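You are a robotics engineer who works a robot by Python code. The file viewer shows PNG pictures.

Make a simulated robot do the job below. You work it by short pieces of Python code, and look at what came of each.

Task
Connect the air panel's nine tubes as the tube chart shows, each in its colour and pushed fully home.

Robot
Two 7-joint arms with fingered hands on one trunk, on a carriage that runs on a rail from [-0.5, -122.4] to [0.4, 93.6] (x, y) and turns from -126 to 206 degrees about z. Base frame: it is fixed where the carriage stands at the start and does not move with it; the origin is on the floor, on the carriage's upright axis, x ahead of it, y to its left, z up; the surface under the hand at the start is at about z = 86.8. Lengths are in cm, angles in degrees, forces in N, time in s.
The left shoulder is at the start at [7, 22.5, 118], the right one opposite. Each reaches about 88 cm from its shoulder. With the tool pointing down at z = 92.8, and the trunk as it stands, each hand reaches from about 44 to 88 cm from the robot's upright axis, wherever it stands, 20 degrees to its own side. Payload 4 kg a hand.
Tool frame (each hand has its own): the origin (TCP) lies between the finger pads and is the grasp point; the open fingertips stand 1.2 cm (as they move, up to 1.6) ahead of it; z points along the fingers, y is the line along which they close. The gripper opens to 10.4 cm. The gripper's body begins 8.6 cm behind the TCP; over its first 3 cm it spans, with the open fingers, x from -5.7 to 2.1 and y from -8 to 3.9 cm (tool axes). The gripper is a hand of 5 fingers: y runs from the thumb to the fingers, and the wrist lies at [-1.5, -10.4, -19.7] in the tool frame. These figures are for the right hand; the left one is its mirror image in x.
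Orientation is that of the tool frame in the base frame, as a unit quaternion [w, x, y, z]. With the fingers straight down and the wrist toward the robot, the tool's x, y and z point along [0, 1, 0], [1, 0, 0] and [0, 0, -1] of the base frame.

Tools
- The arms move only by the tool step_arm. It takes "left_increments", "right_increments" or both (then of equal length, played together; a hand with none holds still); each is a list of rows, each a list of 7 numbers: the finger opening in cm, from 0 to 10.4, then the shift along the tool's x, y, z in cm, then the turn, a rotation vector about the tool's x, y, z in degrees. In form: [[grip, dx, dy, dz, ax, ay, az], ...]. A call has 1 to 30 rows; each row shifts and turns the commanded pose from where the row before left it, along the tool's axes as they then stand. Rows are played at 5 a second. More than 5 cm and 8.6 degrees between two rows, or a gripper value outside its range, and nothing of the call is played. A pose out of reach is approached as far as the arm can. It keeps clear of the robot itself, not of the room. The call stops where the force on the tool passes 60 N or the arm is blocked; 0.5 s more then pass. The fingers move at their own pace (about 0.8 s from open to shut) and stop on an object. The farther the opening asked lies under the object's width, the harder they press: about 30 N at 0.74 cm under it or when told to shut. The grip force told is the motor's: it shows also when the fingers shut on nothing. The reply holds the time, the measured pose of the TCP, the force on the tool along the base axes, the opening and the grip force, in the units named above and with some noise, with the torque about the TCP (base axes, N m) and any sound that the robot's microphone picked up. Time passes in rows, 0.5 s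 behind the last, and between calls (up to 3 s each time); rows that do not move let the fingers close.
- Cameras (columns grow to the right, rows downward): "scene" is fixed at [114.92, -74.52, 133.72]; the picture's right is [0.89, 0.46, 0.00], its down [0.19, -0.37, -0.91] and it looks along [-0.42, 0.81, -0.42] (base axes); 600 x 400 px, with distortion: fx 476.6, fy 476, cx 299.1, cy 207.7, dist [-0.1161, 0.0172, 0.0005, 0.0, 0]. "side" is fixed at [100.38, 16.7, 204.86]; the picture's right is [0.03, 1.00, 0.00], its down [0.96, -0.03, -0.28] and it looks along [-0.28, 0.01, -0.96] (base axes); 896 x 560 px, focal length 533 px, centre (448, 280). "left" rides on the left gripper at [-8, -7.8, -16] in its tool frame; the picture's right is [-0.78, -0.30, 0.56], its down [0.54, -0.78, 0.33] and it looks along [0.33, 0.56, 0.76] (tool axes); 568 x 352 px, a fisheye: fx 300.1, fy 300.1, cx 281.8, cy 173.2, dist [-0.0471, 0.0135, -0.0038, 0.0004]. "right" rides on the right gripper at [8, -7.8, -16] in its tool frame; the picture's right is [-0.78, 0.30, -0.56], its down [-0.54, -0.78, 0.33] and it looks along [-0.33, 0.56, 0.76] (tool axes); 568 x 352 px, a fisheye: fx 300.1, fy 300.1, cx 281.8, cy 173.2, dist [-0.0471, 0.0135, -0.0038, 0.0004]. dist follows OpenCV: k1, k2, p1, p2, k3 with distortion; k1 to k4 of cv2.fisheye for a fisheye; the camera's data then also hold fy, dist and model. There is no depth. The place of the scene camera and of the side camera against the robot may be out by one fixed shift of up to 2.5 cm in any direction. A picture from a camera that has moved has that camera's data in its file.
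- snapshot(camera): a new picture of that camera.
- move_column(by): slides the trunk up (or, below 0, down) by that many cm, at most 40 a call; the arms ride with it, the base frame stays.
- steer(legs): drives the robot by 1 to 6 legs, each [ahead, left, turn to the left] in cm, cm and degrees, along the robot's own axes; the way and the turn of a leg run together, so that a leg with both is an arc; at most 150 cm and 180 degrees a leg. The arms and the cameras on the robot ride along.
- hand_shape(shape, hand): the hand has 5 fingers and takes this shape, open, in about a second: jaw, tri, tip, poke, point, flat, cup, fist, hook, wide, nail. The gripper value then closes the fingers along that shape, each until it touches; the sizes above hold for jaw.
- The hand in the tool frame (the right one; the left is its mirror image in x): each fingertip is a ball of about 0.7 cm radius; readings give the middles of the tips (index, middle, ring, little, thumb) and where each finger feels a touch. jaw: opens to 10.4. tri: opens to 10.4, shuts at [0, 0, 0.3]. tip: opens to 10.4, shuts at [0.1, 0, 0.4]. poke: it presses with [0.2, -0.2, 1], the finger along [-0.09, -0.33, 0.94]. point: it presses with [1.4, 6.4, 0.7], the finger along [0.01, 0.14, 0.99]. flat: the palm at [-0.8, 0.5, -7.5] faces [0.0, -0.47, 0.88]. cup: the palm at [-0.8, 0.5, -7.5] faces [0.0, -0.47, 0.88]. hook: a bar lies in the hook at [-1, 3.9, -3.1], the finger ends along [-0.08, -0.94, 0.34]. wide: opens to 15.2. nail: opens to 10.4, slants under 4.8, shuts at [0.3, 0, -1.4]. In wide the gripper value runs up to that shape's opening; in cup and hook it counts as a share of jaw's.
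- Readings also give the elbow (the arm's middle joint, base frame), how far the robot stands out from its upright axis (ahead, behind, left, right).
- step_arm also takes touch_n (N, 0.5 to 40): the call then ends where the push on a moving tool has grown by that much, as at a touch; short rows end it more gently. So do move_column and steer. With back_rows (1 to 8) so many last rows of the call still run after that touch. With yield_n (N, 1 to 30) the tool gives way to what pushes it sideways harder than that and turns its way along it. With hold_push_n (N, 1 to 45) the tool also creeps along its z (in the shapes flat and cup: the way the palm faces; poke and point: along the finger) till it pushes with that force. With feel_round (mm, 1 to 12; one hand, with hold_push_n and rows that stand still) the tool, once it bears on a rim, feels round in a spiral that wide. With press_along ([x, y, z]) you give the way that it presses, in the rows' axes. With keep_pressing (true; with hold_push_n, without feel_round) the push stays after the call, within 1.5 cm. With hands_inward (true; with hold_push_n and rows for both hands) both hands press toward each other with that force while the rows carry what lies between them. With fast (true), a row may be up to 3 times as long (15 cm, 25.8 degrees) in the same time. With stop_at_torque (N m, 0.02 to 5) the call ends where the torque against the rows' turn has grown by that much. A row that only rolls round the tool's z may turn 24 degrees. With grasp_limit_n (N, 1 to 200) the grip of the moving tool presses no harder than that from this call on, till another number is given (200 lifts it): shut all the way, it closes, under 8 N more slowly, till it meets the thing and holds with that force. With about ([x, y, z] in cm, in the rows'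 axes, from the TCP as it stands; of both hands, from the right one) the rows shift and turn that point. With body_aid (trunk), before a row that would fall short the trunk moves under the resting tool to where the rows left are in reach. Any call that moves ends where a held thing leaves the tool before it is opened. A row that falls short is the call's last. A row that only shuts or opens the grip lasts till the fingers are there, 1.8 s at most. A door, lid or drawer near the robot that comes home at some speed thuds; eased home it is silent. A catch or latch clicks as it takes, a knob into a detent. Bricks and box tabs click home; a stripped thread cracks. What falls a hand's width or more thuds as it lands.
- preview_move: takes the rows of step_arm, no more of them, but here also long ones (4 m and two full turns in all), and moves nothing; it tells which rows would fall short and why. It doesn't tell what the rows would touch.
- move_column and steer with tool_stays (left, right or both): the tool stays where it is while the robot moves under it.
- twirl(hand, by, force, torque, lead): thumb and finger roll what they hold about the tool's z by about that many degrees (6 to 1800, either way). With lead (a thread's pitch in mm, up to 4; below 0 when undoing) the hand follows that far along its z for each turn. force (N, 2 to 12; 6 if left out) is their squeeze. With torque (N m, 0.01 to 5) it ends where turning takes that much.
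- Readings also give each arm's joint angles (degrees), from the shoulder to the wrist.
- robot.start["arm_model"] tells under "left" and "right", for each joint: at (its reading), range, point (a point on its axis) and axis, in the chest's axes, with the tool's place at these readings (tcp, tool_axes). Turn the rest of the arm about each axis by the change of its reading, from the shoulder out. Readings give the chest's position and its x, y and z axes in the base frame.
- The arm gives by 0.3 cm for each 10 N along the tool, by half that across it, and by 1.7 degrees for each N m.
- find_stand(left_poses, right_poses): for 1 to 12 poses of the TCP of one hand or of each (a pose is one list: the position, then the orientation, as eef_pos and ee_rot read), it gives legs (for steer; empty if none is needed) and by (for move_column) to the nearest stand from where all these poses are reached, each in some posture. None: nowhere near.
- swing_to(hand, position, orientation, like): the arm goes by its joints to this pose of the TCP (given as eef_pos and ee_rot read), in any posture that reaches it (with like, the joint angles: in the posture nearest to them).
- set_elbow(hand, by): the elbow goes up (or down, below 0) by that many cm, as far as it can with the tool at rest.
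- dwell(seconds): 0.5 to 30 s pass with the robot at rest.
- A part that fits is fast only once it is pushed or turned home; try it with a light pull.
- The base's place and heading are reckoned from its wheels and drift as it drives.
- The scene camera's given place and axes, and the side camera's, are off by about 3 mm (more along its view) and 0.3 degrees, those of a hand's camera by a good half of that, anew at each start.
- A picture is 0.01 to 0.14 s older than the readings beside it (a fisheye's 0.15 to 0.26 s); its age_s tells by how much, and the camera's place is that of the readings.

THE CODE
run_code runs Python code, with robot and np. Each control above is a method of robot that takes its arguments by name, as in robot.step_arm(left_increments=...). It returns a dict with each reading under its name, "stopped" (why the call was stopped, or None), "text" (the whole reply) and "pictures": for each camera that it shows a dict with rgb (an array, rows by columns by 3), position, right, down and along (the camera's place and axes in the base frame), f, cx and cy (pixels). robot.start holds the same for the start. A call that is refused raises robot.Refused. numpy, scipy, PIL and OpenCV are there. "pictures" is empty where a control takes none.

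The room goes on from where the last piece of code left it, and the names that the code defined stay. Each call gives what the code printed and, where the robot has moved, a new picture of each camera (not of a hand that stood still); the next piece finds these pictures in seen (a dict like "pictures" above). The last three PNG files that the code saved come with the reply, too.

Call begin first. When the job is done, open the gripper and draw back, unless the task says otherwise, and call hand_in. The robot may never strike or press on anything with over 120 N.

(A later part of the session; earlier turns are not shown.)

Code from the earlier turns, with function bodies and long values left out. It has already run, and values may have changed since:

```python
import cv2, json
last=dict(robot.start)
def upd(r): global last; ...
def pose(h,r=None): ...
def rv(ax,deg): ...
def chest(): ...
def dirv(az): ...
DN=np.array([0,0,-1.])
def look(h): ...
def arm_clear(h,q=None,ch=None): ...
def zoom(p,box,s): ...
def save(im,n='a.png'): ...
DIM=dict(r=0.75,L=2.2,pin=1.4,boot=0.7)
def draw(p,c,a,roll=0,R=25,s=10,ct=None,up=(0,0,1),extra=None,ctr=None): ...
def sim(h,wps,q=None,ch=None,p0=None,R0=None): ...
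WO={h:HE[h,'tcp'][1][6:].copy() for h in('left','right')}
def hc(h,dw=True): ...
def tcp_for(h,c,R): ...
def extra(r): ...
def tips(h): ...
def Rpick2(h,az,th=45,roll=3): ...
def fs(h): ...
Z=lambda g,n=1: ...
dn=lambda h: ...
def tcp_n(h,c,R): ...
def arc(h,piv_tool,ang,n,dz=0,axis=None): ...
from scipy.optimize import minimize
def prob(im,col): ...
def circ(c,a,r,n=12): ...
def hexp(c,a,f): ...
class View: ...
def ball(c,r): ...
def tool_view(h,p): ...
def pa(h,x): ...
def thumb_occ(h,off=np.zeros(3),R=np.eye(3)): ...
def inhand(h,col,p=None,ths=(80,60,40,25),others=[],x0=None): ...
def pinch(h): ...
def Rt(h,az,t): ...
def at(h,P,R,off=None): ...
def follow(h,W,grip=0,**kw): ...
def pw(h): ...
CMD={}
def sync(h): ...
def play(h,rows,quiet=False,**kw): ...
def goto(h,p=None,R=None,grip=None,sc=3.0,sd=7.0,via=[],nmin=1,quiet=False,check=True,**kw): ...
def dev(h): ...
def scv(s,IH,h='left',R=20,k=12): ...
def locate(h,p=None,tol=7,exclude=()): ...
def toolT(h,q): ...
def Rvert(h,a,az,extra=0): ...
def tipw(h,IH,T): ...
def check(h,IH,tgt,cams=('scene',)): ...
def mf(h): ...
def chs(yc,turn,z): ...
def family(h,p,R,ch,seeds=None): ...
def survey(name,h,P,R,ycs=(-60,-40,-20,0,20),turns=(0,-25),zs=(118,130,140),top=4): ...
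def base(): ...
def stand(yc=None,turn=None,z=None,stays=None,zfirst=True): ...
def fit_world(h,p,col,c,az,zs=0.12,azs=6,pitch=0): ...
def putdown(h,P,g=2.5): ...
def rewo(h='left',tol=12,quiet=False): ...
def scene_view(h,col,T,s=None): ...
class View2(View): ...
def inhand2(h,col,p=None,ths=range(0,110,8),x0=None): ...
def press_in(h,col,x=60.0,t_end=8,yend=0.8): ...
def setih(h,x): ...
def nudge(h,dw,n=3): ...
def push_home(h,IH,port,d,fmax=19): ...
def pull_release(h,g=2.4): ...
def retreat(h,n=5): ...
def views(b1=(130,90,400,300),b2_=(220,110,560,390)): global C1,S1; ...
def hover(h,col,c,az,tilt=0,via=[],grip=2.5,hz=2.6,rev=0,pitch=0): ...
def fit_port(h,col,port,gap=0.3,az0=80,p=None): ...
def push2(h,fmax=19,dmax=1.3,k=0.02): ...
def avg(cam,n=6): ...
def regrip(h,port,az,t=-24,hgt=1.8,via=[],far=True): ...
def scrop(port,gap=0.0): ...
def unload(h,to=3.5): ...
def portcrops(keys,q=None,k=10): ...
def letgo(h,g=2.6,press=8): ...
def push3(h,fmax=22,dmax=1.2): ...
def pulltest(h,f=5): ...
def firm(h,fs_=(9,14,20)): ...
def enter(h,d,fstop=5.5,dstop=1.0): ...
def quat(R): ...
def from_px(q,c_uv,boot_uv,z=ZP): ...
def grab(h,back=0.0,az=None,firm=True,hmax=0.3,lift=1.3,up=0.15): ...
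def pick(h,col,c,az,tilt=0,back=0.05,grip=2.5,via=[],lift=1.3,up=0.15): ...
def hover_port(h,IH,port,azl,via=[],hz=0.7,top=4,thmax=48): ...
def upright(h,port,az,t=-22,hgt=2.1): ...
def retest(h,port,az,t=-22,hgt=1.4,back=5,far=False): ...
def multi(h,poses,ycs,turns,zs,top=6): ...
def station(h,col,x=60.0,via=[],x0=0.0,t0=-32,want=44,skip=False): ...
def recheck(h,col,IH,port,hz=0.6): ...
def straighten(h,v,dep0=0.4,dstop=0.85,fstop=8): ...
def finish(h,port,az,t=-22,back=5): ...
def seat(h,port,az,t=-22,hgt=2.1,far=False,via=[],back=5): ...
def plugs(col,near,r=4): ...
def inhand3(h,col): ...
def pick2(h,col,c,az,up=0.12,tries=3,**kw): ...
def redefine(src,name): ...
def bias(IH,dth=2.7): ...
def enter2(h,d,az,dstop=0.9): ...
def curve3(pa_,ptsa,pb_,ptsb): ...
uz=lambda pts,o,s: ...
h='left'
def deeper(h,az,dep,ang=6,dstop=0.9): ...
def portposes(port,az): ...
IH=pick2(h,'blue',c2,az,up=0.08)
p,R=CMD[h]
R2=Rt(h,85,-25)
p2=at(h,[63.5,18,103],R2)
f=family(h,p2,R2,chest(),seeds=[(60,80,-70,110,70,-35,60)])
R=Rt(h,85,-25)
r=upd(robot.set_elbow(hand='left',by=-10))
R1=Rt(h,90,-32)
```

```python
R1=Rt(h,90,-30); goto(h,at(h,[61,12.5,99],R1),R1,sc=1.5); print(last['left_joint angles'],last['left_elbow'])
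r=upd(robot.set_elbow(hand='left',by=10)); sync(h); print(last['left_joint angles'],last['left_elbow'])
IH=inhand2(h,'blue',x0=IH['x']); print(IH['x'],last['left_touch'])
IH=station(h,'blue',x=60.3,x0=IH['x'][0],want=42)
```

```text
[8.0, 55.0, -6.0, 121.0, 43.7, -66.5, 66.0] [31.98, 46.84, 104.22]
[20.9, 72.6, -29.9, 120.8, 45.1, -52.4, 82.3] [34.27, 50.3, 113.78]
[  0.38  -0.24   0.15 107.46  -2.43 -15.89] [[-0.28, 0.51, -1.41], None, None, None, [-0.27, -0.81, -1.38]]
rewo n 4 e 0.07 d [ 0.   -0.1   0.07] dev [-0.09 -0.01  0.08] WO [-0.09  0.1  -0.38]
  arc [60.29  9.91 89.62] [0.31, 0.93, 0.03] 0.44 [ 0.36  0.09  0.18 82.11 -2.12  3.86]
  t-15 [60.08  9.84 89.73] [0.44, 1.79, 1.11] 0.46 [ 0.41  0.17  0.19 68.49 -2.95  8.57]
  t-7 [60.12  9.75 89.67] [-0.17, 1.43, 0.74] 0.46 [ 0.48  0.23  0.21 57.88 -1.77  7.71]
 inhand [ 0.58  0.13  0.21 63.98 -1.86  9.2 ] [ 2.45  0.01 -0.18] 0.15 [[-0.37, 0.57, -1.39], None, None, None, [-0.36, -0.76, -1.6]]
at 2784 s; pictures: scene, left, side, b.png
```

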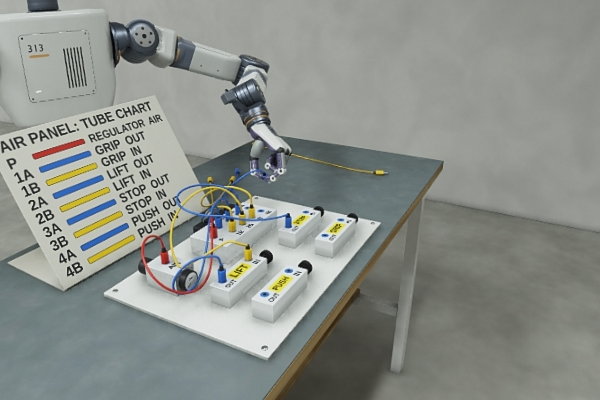

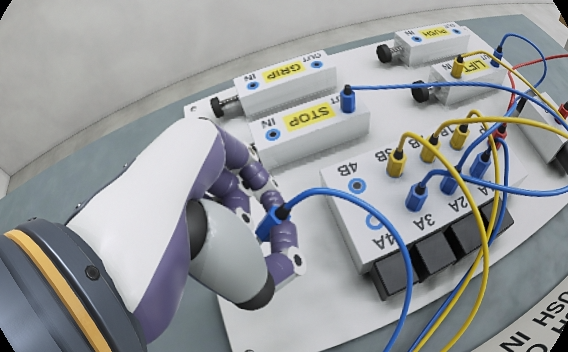

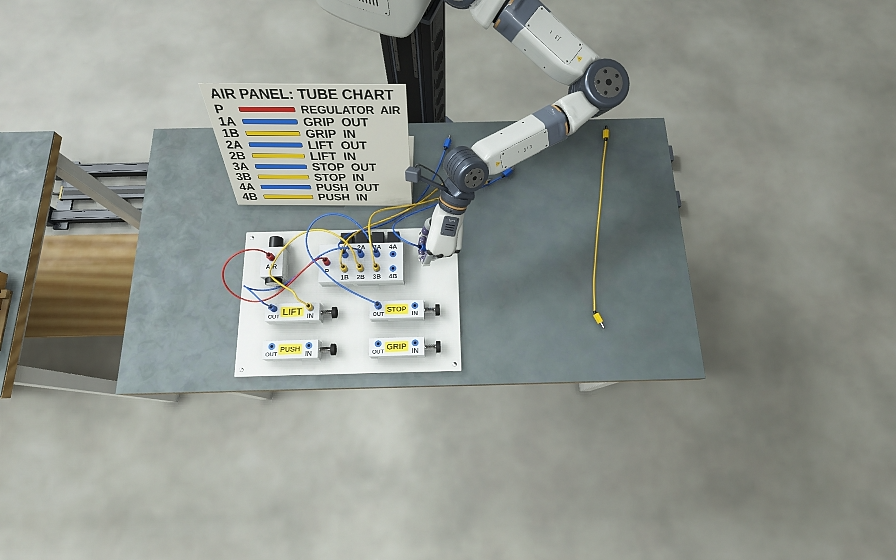

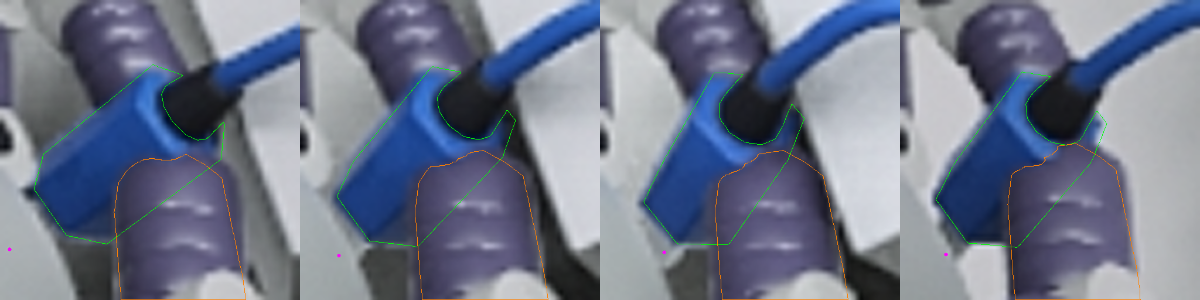

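```python
def laydown(h,P=(61.0,16.0),az=80,z0=90.2):
    play(h,Z(0,1),grasp_limit_n=8,quiet=True)
    try:
        R=Rt(h,az,-12); goto(h,at(h,[P[0],P[1],91.5],R),R,sc=1.5,sd=6)
        R=Rt(h,az,0); goto(h,at(h,[P[0],P[1],z0],R),R,sc=0.8,sd=5)
        play(h,Z(0,2),grasp_limit_n=6,quiet=True)
        r=goto(h,at(h,[P[0],P[1]-0.2,87.4],R),R,sc=0.2,touch_n=3,quiet=True)
    except RuntimeError as e: print(e); sync(h)
    print('laid',pw(h),last[h+'_grip_width'])
    play(h,Z(2.5,3),quiet=True); sync(h); R=Rt(h,az,0); goto(h,at(h,[P[0],P[1],90.3],R),R,sc=1)
    q=hc(h); save(zoom(q,(200,150,380,290),5)); return q
q=laydown(h)
```

```text
laid [60.71 15.74 87.52] 0.19
at 2795 s; pictures: scene, left, side, a.png
```

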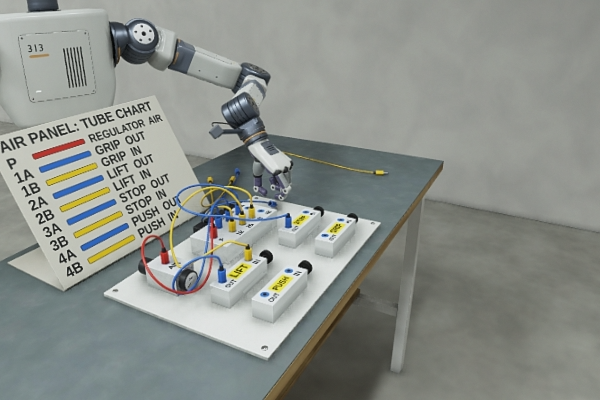

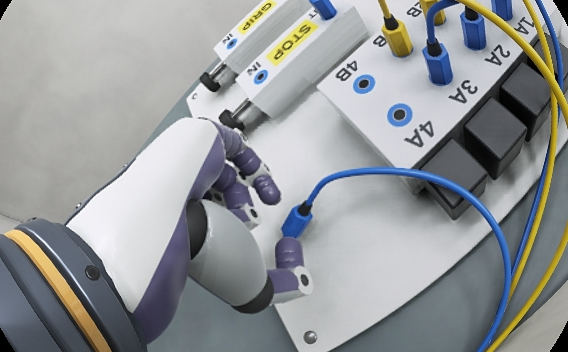

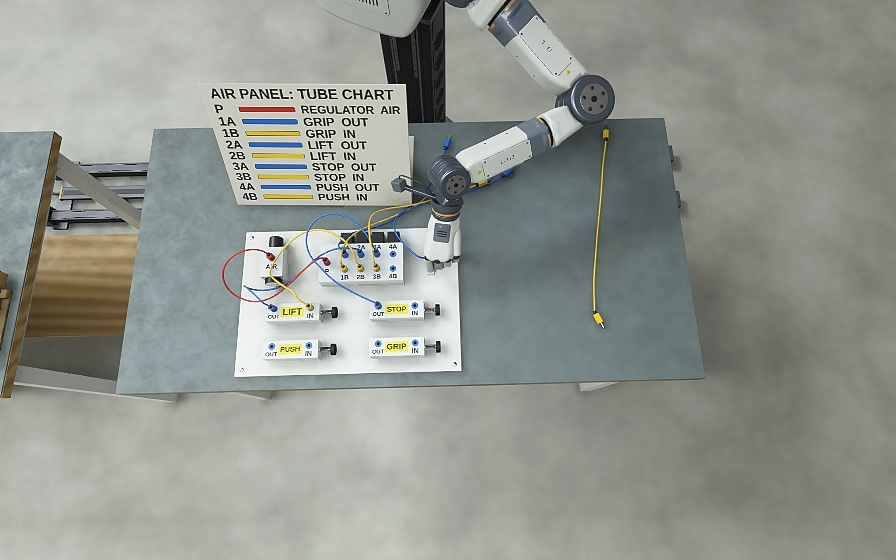

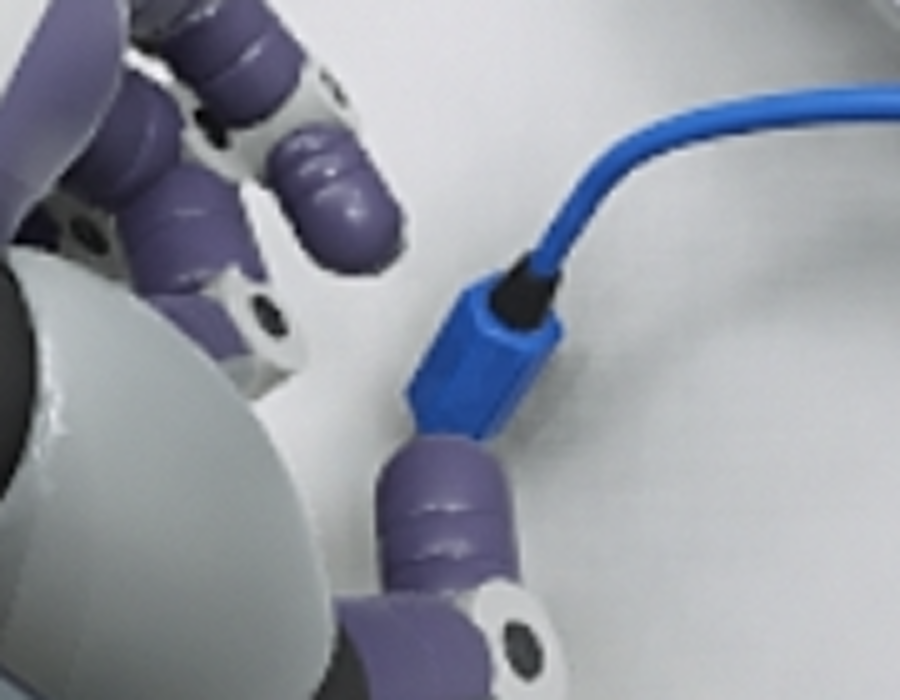

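```python
R=Rt(h,90,0); goto(h,at(h,[59.0,16.5,92],R),R,sc=1)
q=hc(h); save(np.hstack([zoom(q,(240,150,380,270),5),cv2.resize(zoom(avg('scene',3),(245,180,295,220),8),(750,600))]))
```

```text
at 2796 s; pictures: scene, left, side, a.png
```

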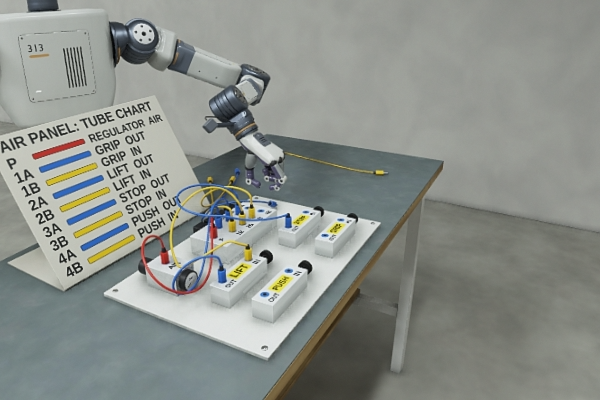

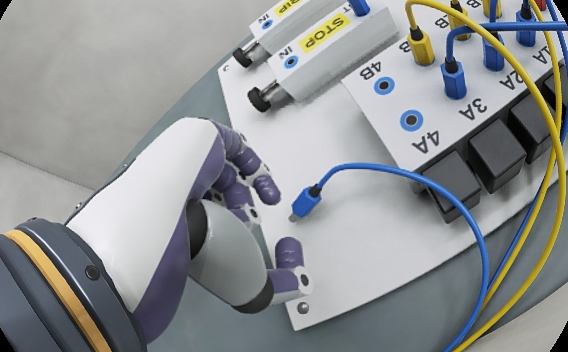

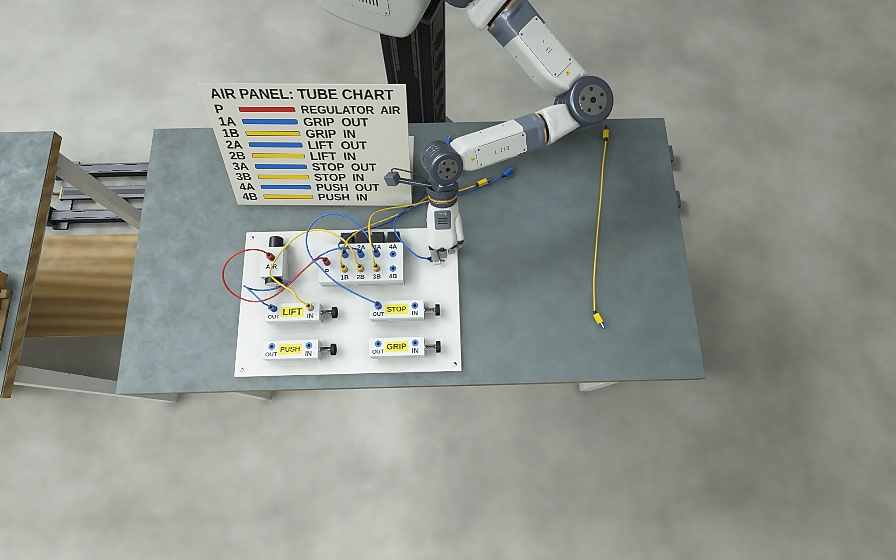

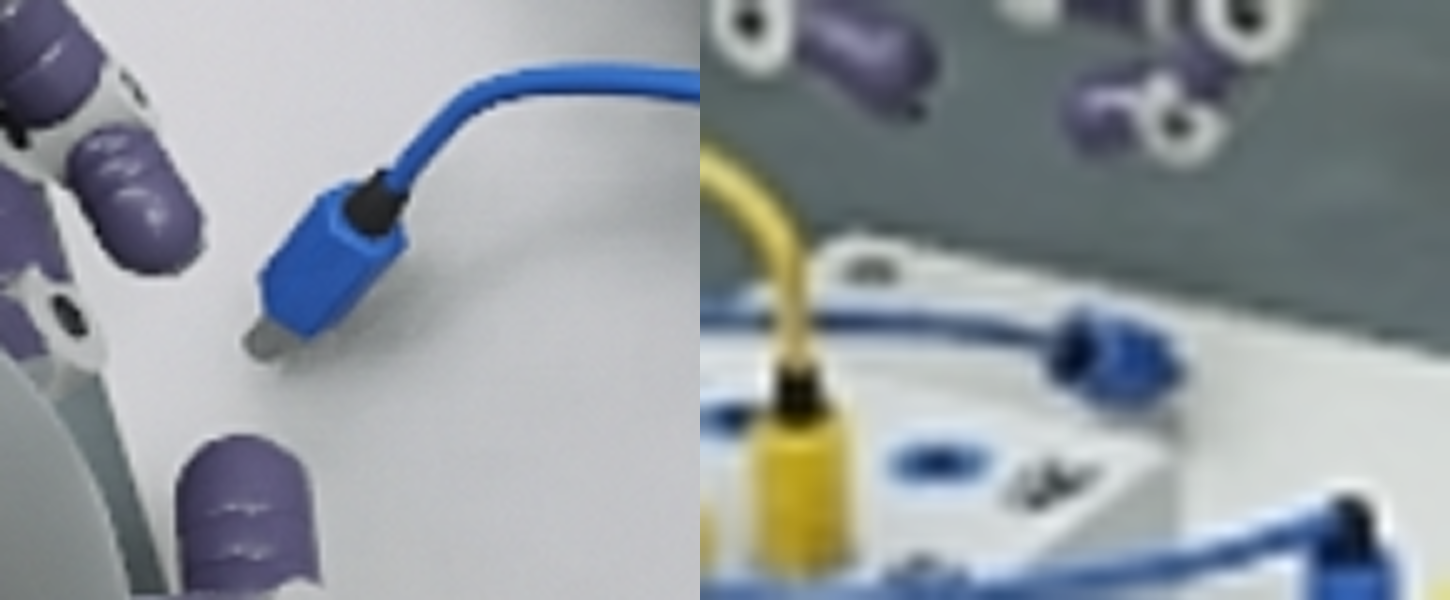

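```python
print(DIM)
def fit_pitched(h,p,col,c,az,zs,p0=22):
    tp,R=p['tcp']+WO[h],p['R']; v=View(p,col,c,R=30,occ=[thumb_occ(h,tp,R)]); Lt=DIM['L']/2+DIM['pin']
    def pr(x):
        pt=np.radians(x[2]); a=dirv(x[3])*np.cos(pt)+DN*np.sin(pt); up=np.cross(np.cross(a,[0,0,1.]),a); up/=np.linalg.norm(up)
        return np.array([x[0],x[1],zs+0.26*np.cos(pt)+Lt*np.sin(pt)]),a,rv(a,x[4])@up
    def f(x): return v.cost(*pr(x))+1.5*(((x[3]-az)/25)**2+(np.linalg.norm(x[:2]-c[:2])/1.2)**2+(x[4]/25)**2)
    g=sorted([(f(np.array([c[0]+dx,c[1]+dy,p0,a_,0])),dx,dy,a_) for dx in(-.4,0,.4) for dy in(-.4,0,.4) for a_ in(az-15,az,az+15)]); x=np.array([c[0]+g[0][1],c[1]+g[0][2],p0,g[0][3],0])
    for it in range(2): x=minimize(f,x,method='Nelder-Mead',options=dict(initial_simplex=np.vstack([x,x+np.diag([.2,.2,5,5,12])]),xatol=.02,fatol=.05,maxfev=350)).x
    return pr(x),x,cv2.resize(v.show(*pr(x)),(512,512))
c0,az0=from_px(q,(306.5,202),(315.5,190),87.6); print(c0,az0)
(c,a,fl),x,im=fit_pitched(h,q,'blue',c0,90,86.35); print(c,x)
save(np.hstack([im,cv2.resize(draw(avg('scene',3),c,a,R=16,s=16),(512,512))]))
```

```text
{'r': 0.73, 'L': 2.15, 'pin': 1.4, 'boot': 0.85}
[61.51 16.07 87.6 ] 113.80962186736471
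[61.63 16.11 87.54] [61.63 16.11 22.51 94.49  2.88]
at 2796 s; pictures: a.png
```

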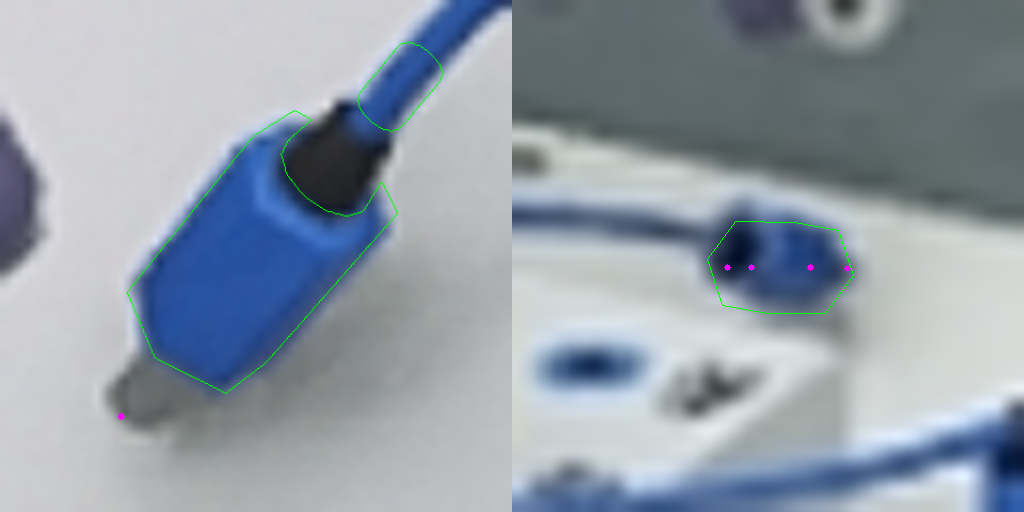

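```python
R=Rt(h,92,14); goto(h,at(h,c+[0,-0.6,3.2],R),R,sc=1,touch_n=3)
q=hc(h); (c,a,fl),x,im=fit_pitched(h,q,'blue',c,92,86.35,p0=26); print(c,x,mf(h))
save(np.hstack([im,cv2.resize(draw(avg('scene',3),c,a,R=16,s=16),(512,512))]))
```

```text
[61.62 15.87 87.83] [61.62 15.87 30.56 87.56 -5.03] [0.05 0.03 0.23]
at 2799 s; pictures: scene, left, side, a.png
```

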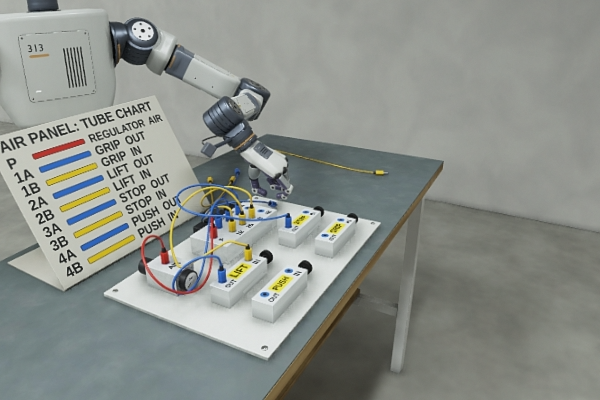

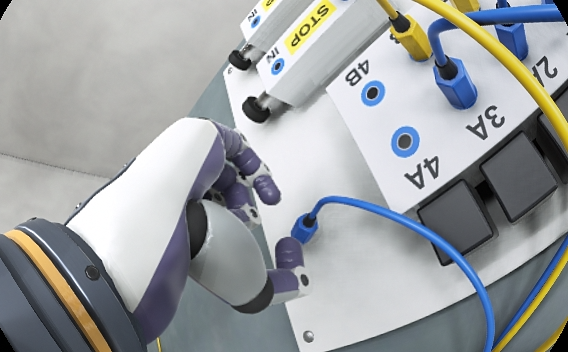

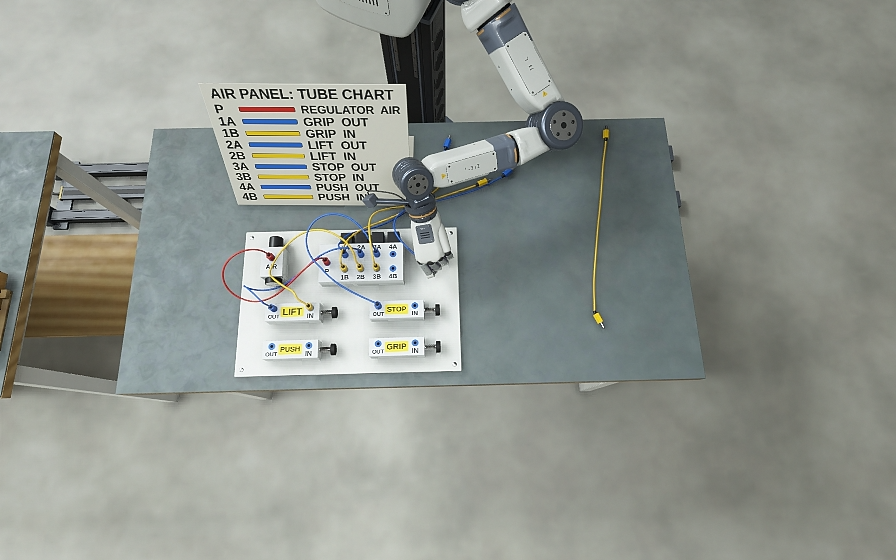

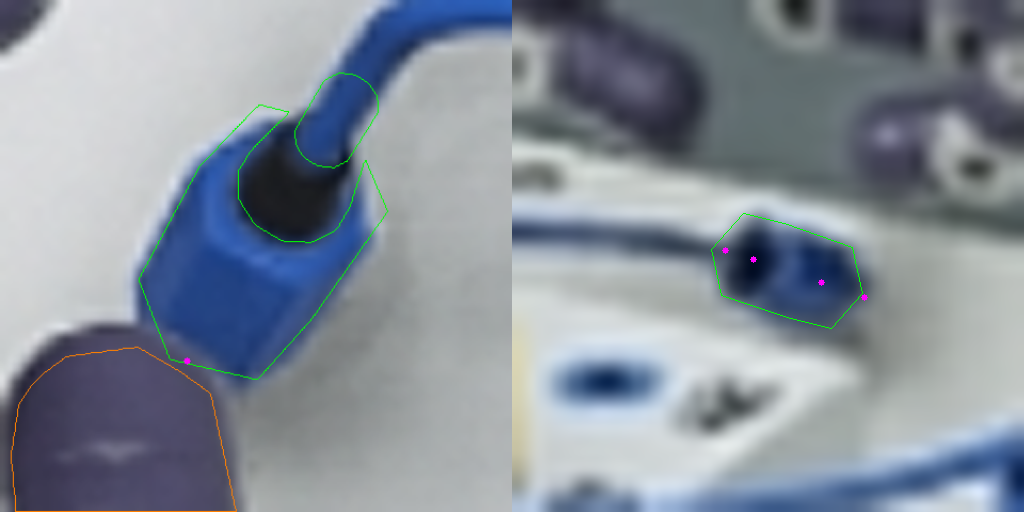

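```python
c=np.array([61.63,15.97,87.72]); pt=np.radians(27); a=dirv(90)*np.cos(pt)+DN*np.sin(pt)
R=Rt(h,90,16); p=at(h,c-0.1*a,R)
goto(h,p-R[:,2]*1.5,R,sc=0.6,touch_n=2); goto(h,p,R,sc=0.3,touch_n=2)
for k in range(2):
    e=p-pose(h)[0]
    if np.linalg.norm(e)>0.1: goto(h,CMD[h][0]+0.8*e,R,sc=0.3)
ims=[zoom(look(h),(235,170,325,280),4)]
play(h,Z(0,6),grasp_limit_n=5,quiet=True); print(last['left_grip_width'],last['left_touch']); ims.append(zoom(look(h),(235,170,325,280),4))
goto(h,CMD[h][0]+[0,0,0.8],sc=0.6)
for f_ in (9,14,18):
    play(h,Z(0,5),grasp_limit_n=f_,quiet=True); print(last['left_grip_width'],last['left_touch'])
IH=inhand2(h,'blue',ths=range(28,80,6)); print(IH['x']); ims.append(cv2.resize(IH['img'],(440,440)))
save(np.hstack(ims))
```

```text
0.83 [[-0.38, 0.58, -1.3], None, None, None, [-0.18, -0.86, -1.56]]
0.76 [[-0.41, 0.44, -1.31], None, None, None, [-0.26, -0.85, -1.48]]
0.69 [[-0.3, 0.5, -1.19], None, None, None, [-0.24, -0.72, -1.45]]
0.65 [[-0.35, 0.5, -1.26], None, None, None, [-0.18, -0.81, -1.52]]
[-0.05 -0.02  0.17 45.54 -2.58 -1.6 ]
at 2809 s; pictures: scene, left, side, a.png
```

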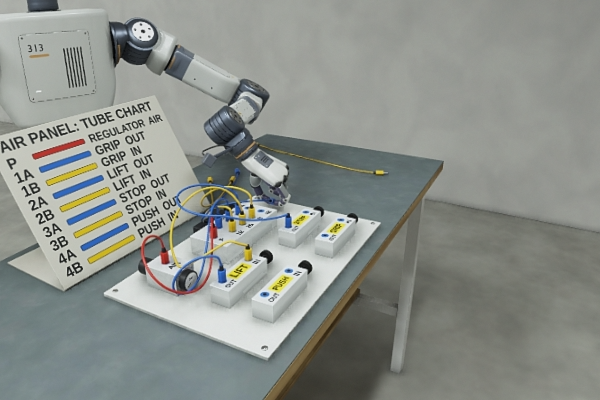

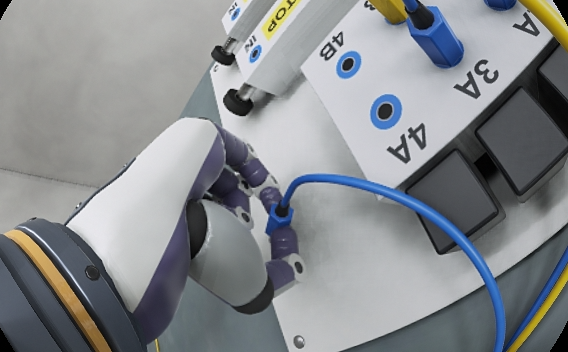

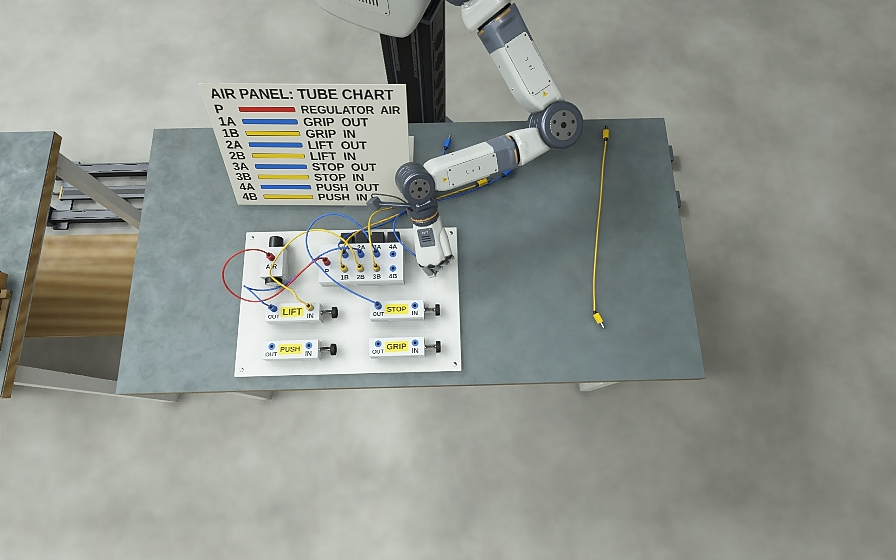

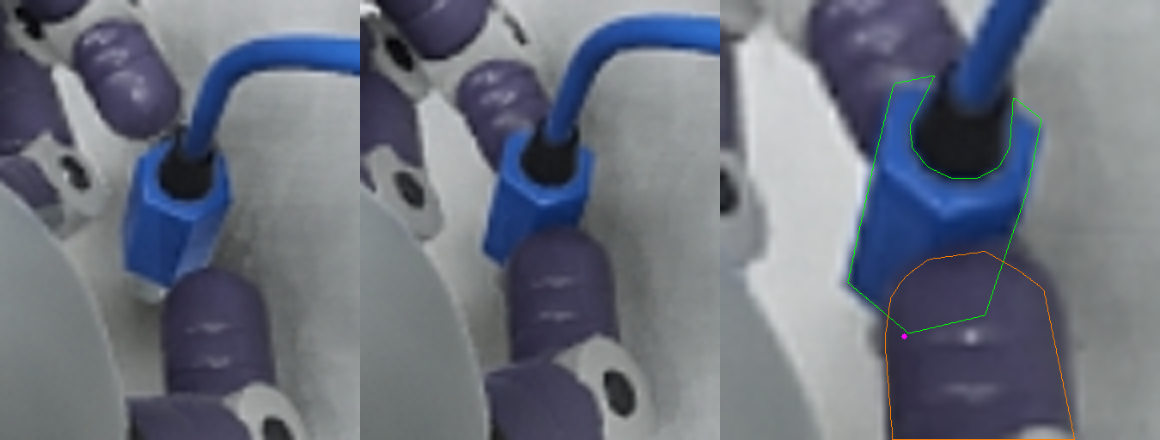

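```python
Ra=Rt(h,90,0); Rb=Rt(h,90,-40)
goto(h,at(h,[61,11,97.5],Rb),Rb,via=[(at(h,[61.5,16,93],Ra),Ra)],sc=1.5,sd=6)
IH=inhand2(h,'blue',x0=IH['x']); print(IH['x'],last['left_joint angles']); IH=bias(IH,2.0)
d,im=hover_port(h,IH,'4A',90,top=3,thmax=53)
save(im)
```

```text
[-0.07 -0.09  0.22 44.91 -2.82  2.79] [11.8, 70.0, -24.7, 118.2, 43.8, -40.8, 84.5]
 hand tilt 47.0
{'err': 0.0, 'lim': 26, 'chart': 9.0, 'table': 9.6, 'q': array([  8.,  57., -26., 112.,  29., -32.,  86.])}
 n 2 d [0.15 0.1  0.94] by readings [0.02 0.11 0.98]
 n 2 d [ 0.02 -0.07  0.76] [1.1, 0.6, -0.5] 0.62
at 2817 s; pictures: scene, left, side, a.png
```

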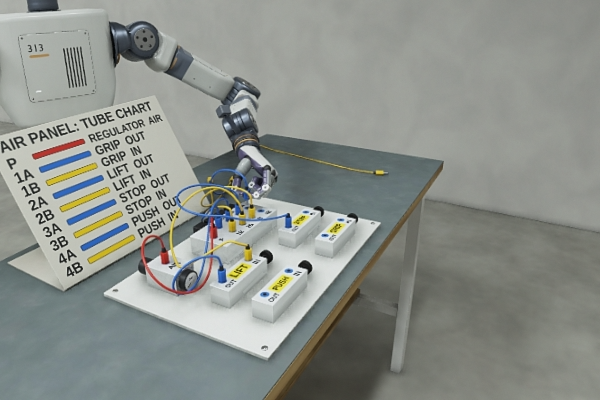

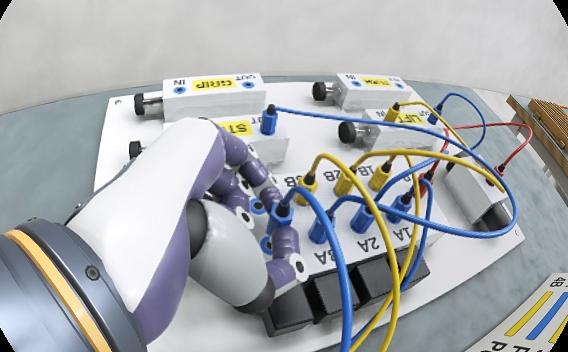

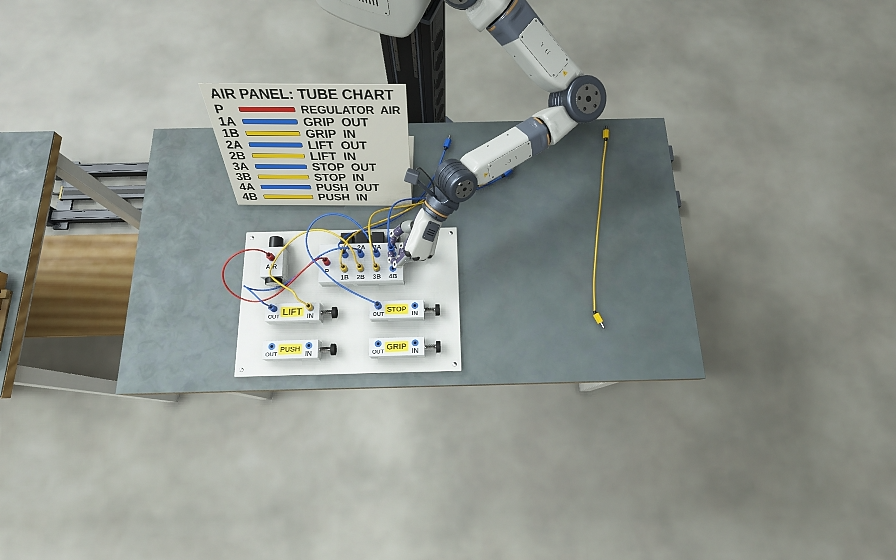

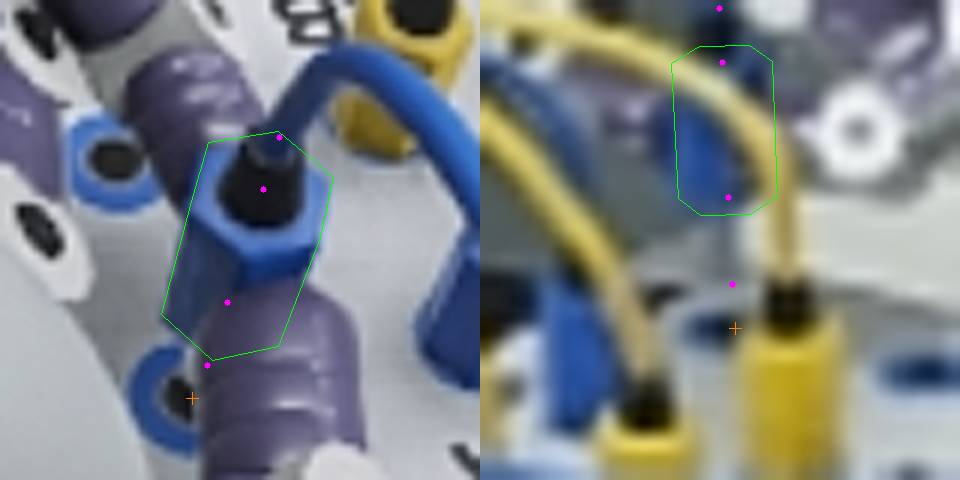

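```python
goto(h,CMD[h][0]+[0.12,0.05,0],sc=0.3)
why,dep=enter2(h,d,90)
save(np.hstack([scrop('4A'),zoom(look(h),(235,170,325,280),4)]))
```

```text
enter 0.13:0.1/-0.3 0.10:0.9/-0.2 0.31:1.0/-0.3 0.44:2.5/-0.5 0.46:3.7/-0.2 0.61:2.7/-0.3 0.74:3.4/0.1 0.88:4.7/-1.0 0.91:5.0/-0.1 in w 0.73 tq 0.09 moved [ 0.03 -0.04] [0, 4]
at 2827 s; pictures: scene, left, side, a.png
```

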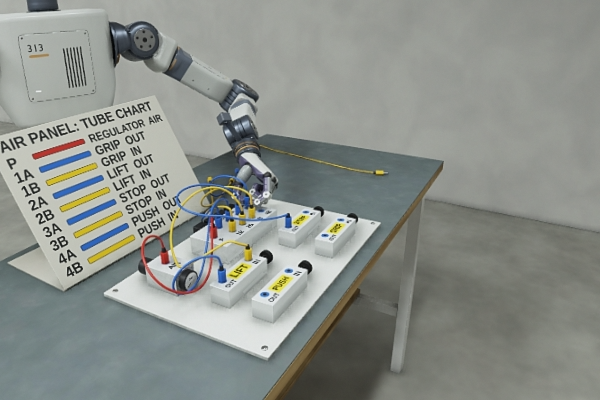

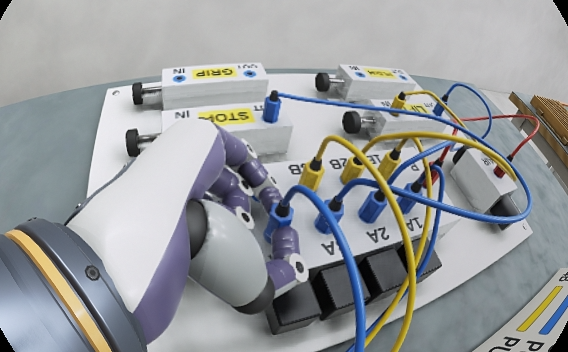

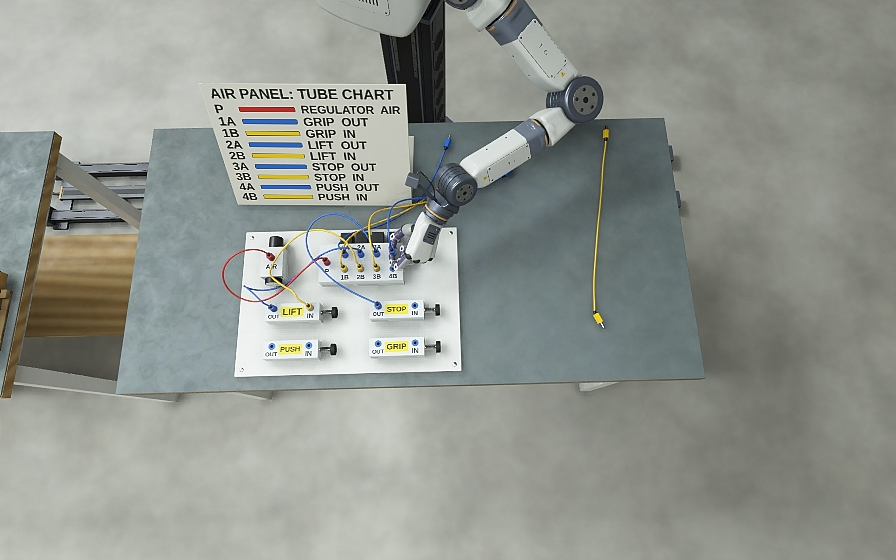

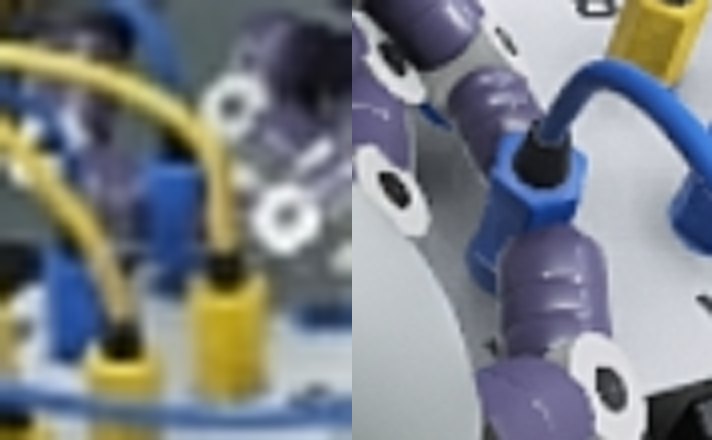

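```python
ims=upright(h,'4A',90,t=-24,hgt=2.0)
ok=seat(h,'4A',90,t=-24,hgt=2.0); print(ok)
```

```text
upright [-0.1   0.11 -0.28] None
rewo n 3 e 0.01 d [-0.03 -0.01  0.01] dev [ 0.08  0.1  -0.04] WO [-0.11  0.09 -0.37]
 shut [ 0.47 -0.05  1.01] 0.69 [[-0.12, 0.24, -1.01], None, None, None, [-0.25, -0.96, -1.42]]
 firm ['9N w0.58 F[-1.5 -0.5  2.2]', '14N w0.57 F[ 0.  -0.8  2.4]', '20N w0.57 F[-0.4 -0.2  2.7]'] [[-0.02, 0.43, -0.81], None, None, None, [-0.03, -0.89, -0.93]]
  >> ['heard: snap']
 push 0.00:6/1 0.16:9/1 0.19:11/0 0.67:9/0* 0.69:13/1 0.71:16/1 0.61:19/2 0.64:22/3 0.88:23/3 force w 0.65
rewo n 3 e 0.08 d [ 0.36  0.72 -0.72] dev [ 0.    0.   -0.01] WO [ 0.25  0.81 -1.09]
 shut [ 1.29 -2.83 -0.01] 0.01 [[-0.12, 0.22, -1.66], None, None, None, [0.05, -0.31, -1.74]]
 firm ['9N w0.01 F[ 0.8 -3.4  0.6]']
4A pinch slipped, no test
None
at 2871 s; pictures: scene, left, side, b.png, a.png
```

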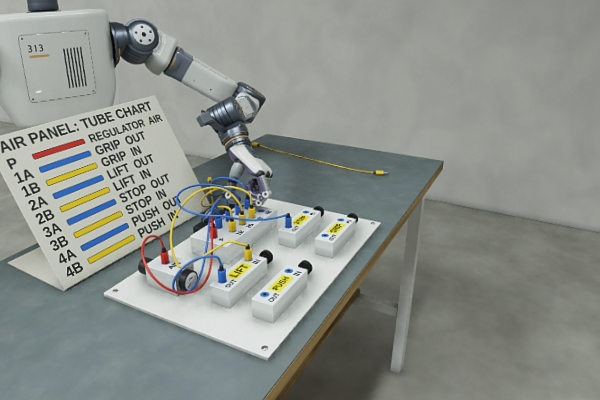

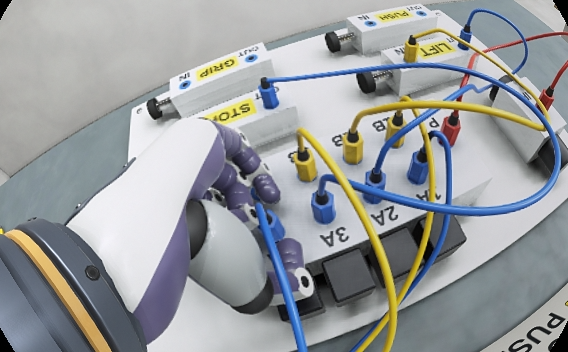

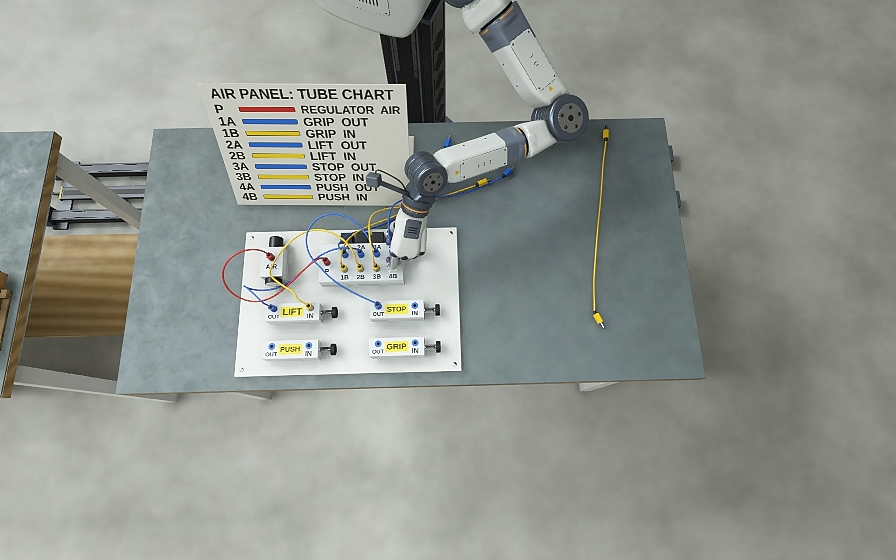

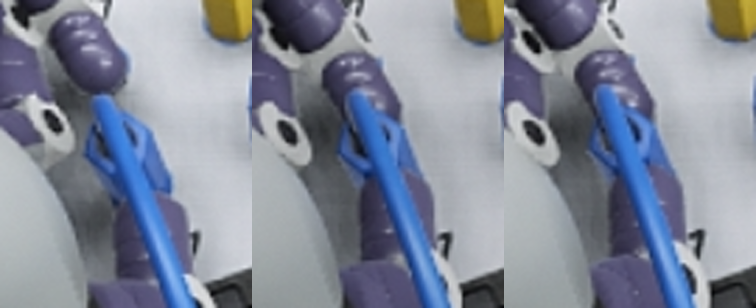

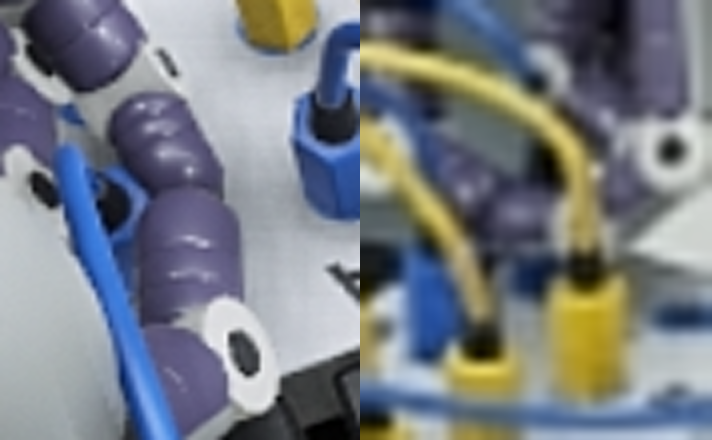

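```python
WO[h]=np.array([-0.11,0.09,-0.37])
redefine('''def rewo(h='left',tol=12,quiet=False):
    p=hc(h); q,n,e=locate(h,p,tol=tol)
    if n>=3:
        T=toolT(h,q); d=T[:3,3]-(p['tcp']+WO[h])
        if np.linalg.norm(d)>0.33 and n<5: print('rewo rejected',n,d)
        else:
            WO[h]=WO[h]+d
            if not quiet: print('rewo n',n,'e',round(e,2),'d',d,'WO',WO[h])
    else: print('rewo: only',n)
    sync(h); return q
''','rewo')
ok=retest(h,'4A',90,t=-24); print(ok)
```

```text
rewo n 3 e 0.05 d [ 0.09  0.05 -0.07] WO [-0.02  0.14 -0.44]
 shut [0.05 1.02 0.16] 0.76 [[-0.21, 0.32, -1.03], None, None, None, [-0.31, -0.97, -1.55]]
 firm ['9N w0.61 F[-1.1  0.5  1.4]', '14N w0.54 F[ 0.6 -0.4  2.5]', '20N w0.54 F[ 0.3 -0.7  2.8]'] [[0.09, 0.44, -0.79], None, None, None, [-0.03, -0.85, -1.02]]
 pull 0.01:1.4 0.01:-1.6 0.02:-4.6 0.03:-7.3 w 0.44
4A FAST
 retreat [-0.3, -0.1, -0.4] None
True
at 2897 s; pictures: scene, left, side, a.png
```

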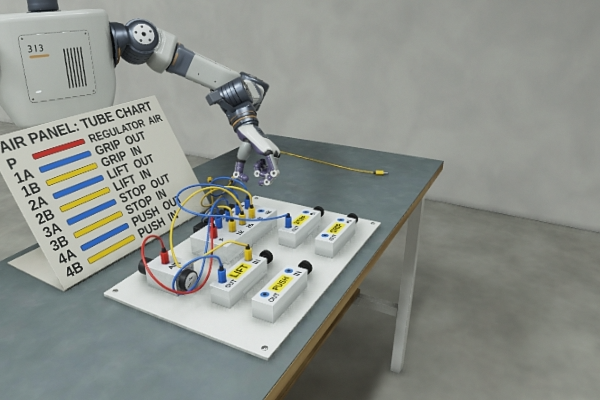

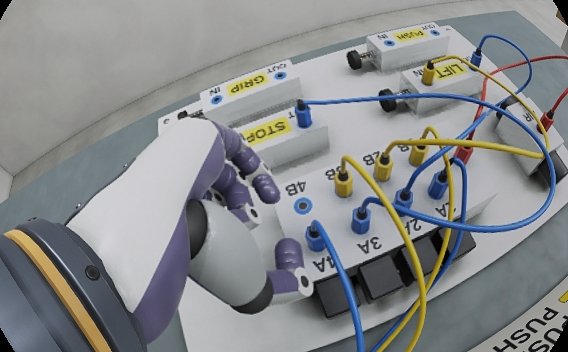

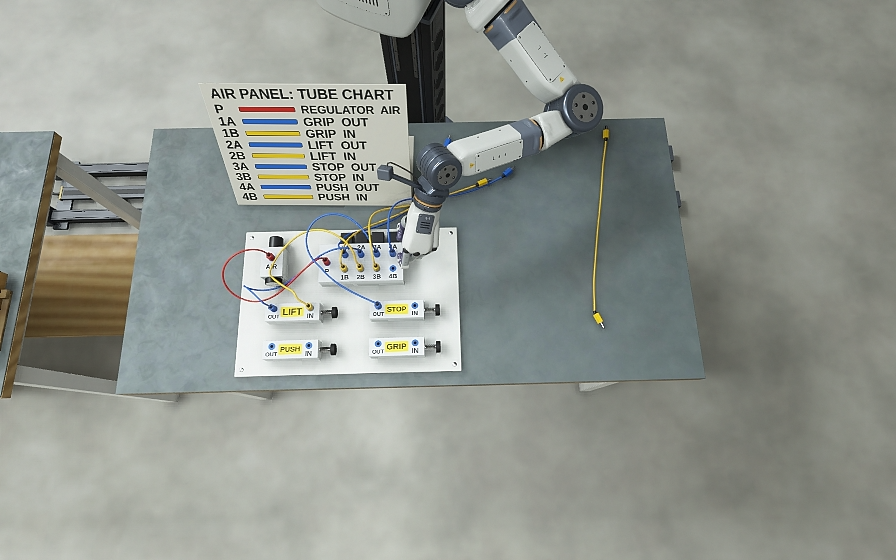

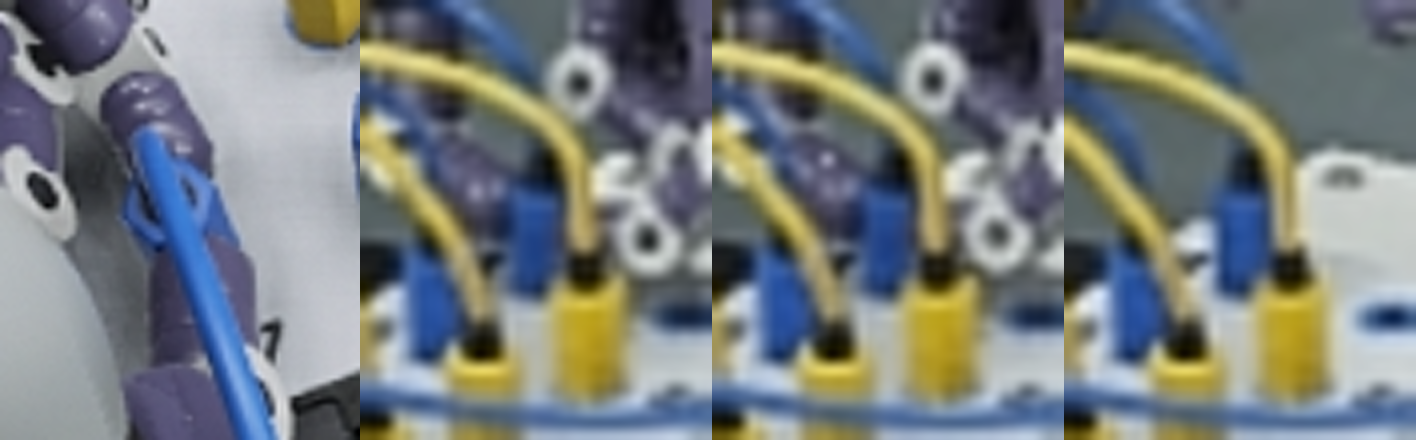

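```python
goto(h,CMD[h][0]+[2,3,6],sc=1.5,touch_n=3)
R=Rt(h,85,-10); goto(h,at(h,[62,32,104],R),R,sc=2.5)
print(last['left_joint angles'],last['left_elbow'])
stand(-10,-25,131,stays='left'); print(last['left_joint angles'])
views(b2_=(300,100,660,390)); S1=avg('side',3); pl=plugs('blue',(38.5,34.5),5)
```

```text
[18.8, 111.2, -38.0, 115.1, 78.3, -31.4, 52.1] [27.72, 53.88, 134.8]
stand [ -0.21  -9.87 -25.  ] [ -0.07 -10.03 131.21] clear (18.1, 29.3) (33.3, 46.1) elbow [24.96, 39.49, 138.52]
[38.8, 108.9, -72.9, 93.5, 123.9, -20.7, -9.7]
{'col': 'blue', 'c': array([39.04, 34.37, 86.25]), 'az': 124, 'q': np.float64(1.4), 'A': 59}
at 2910 s; pictures: scene, right, left, side, a.png, b.png
```

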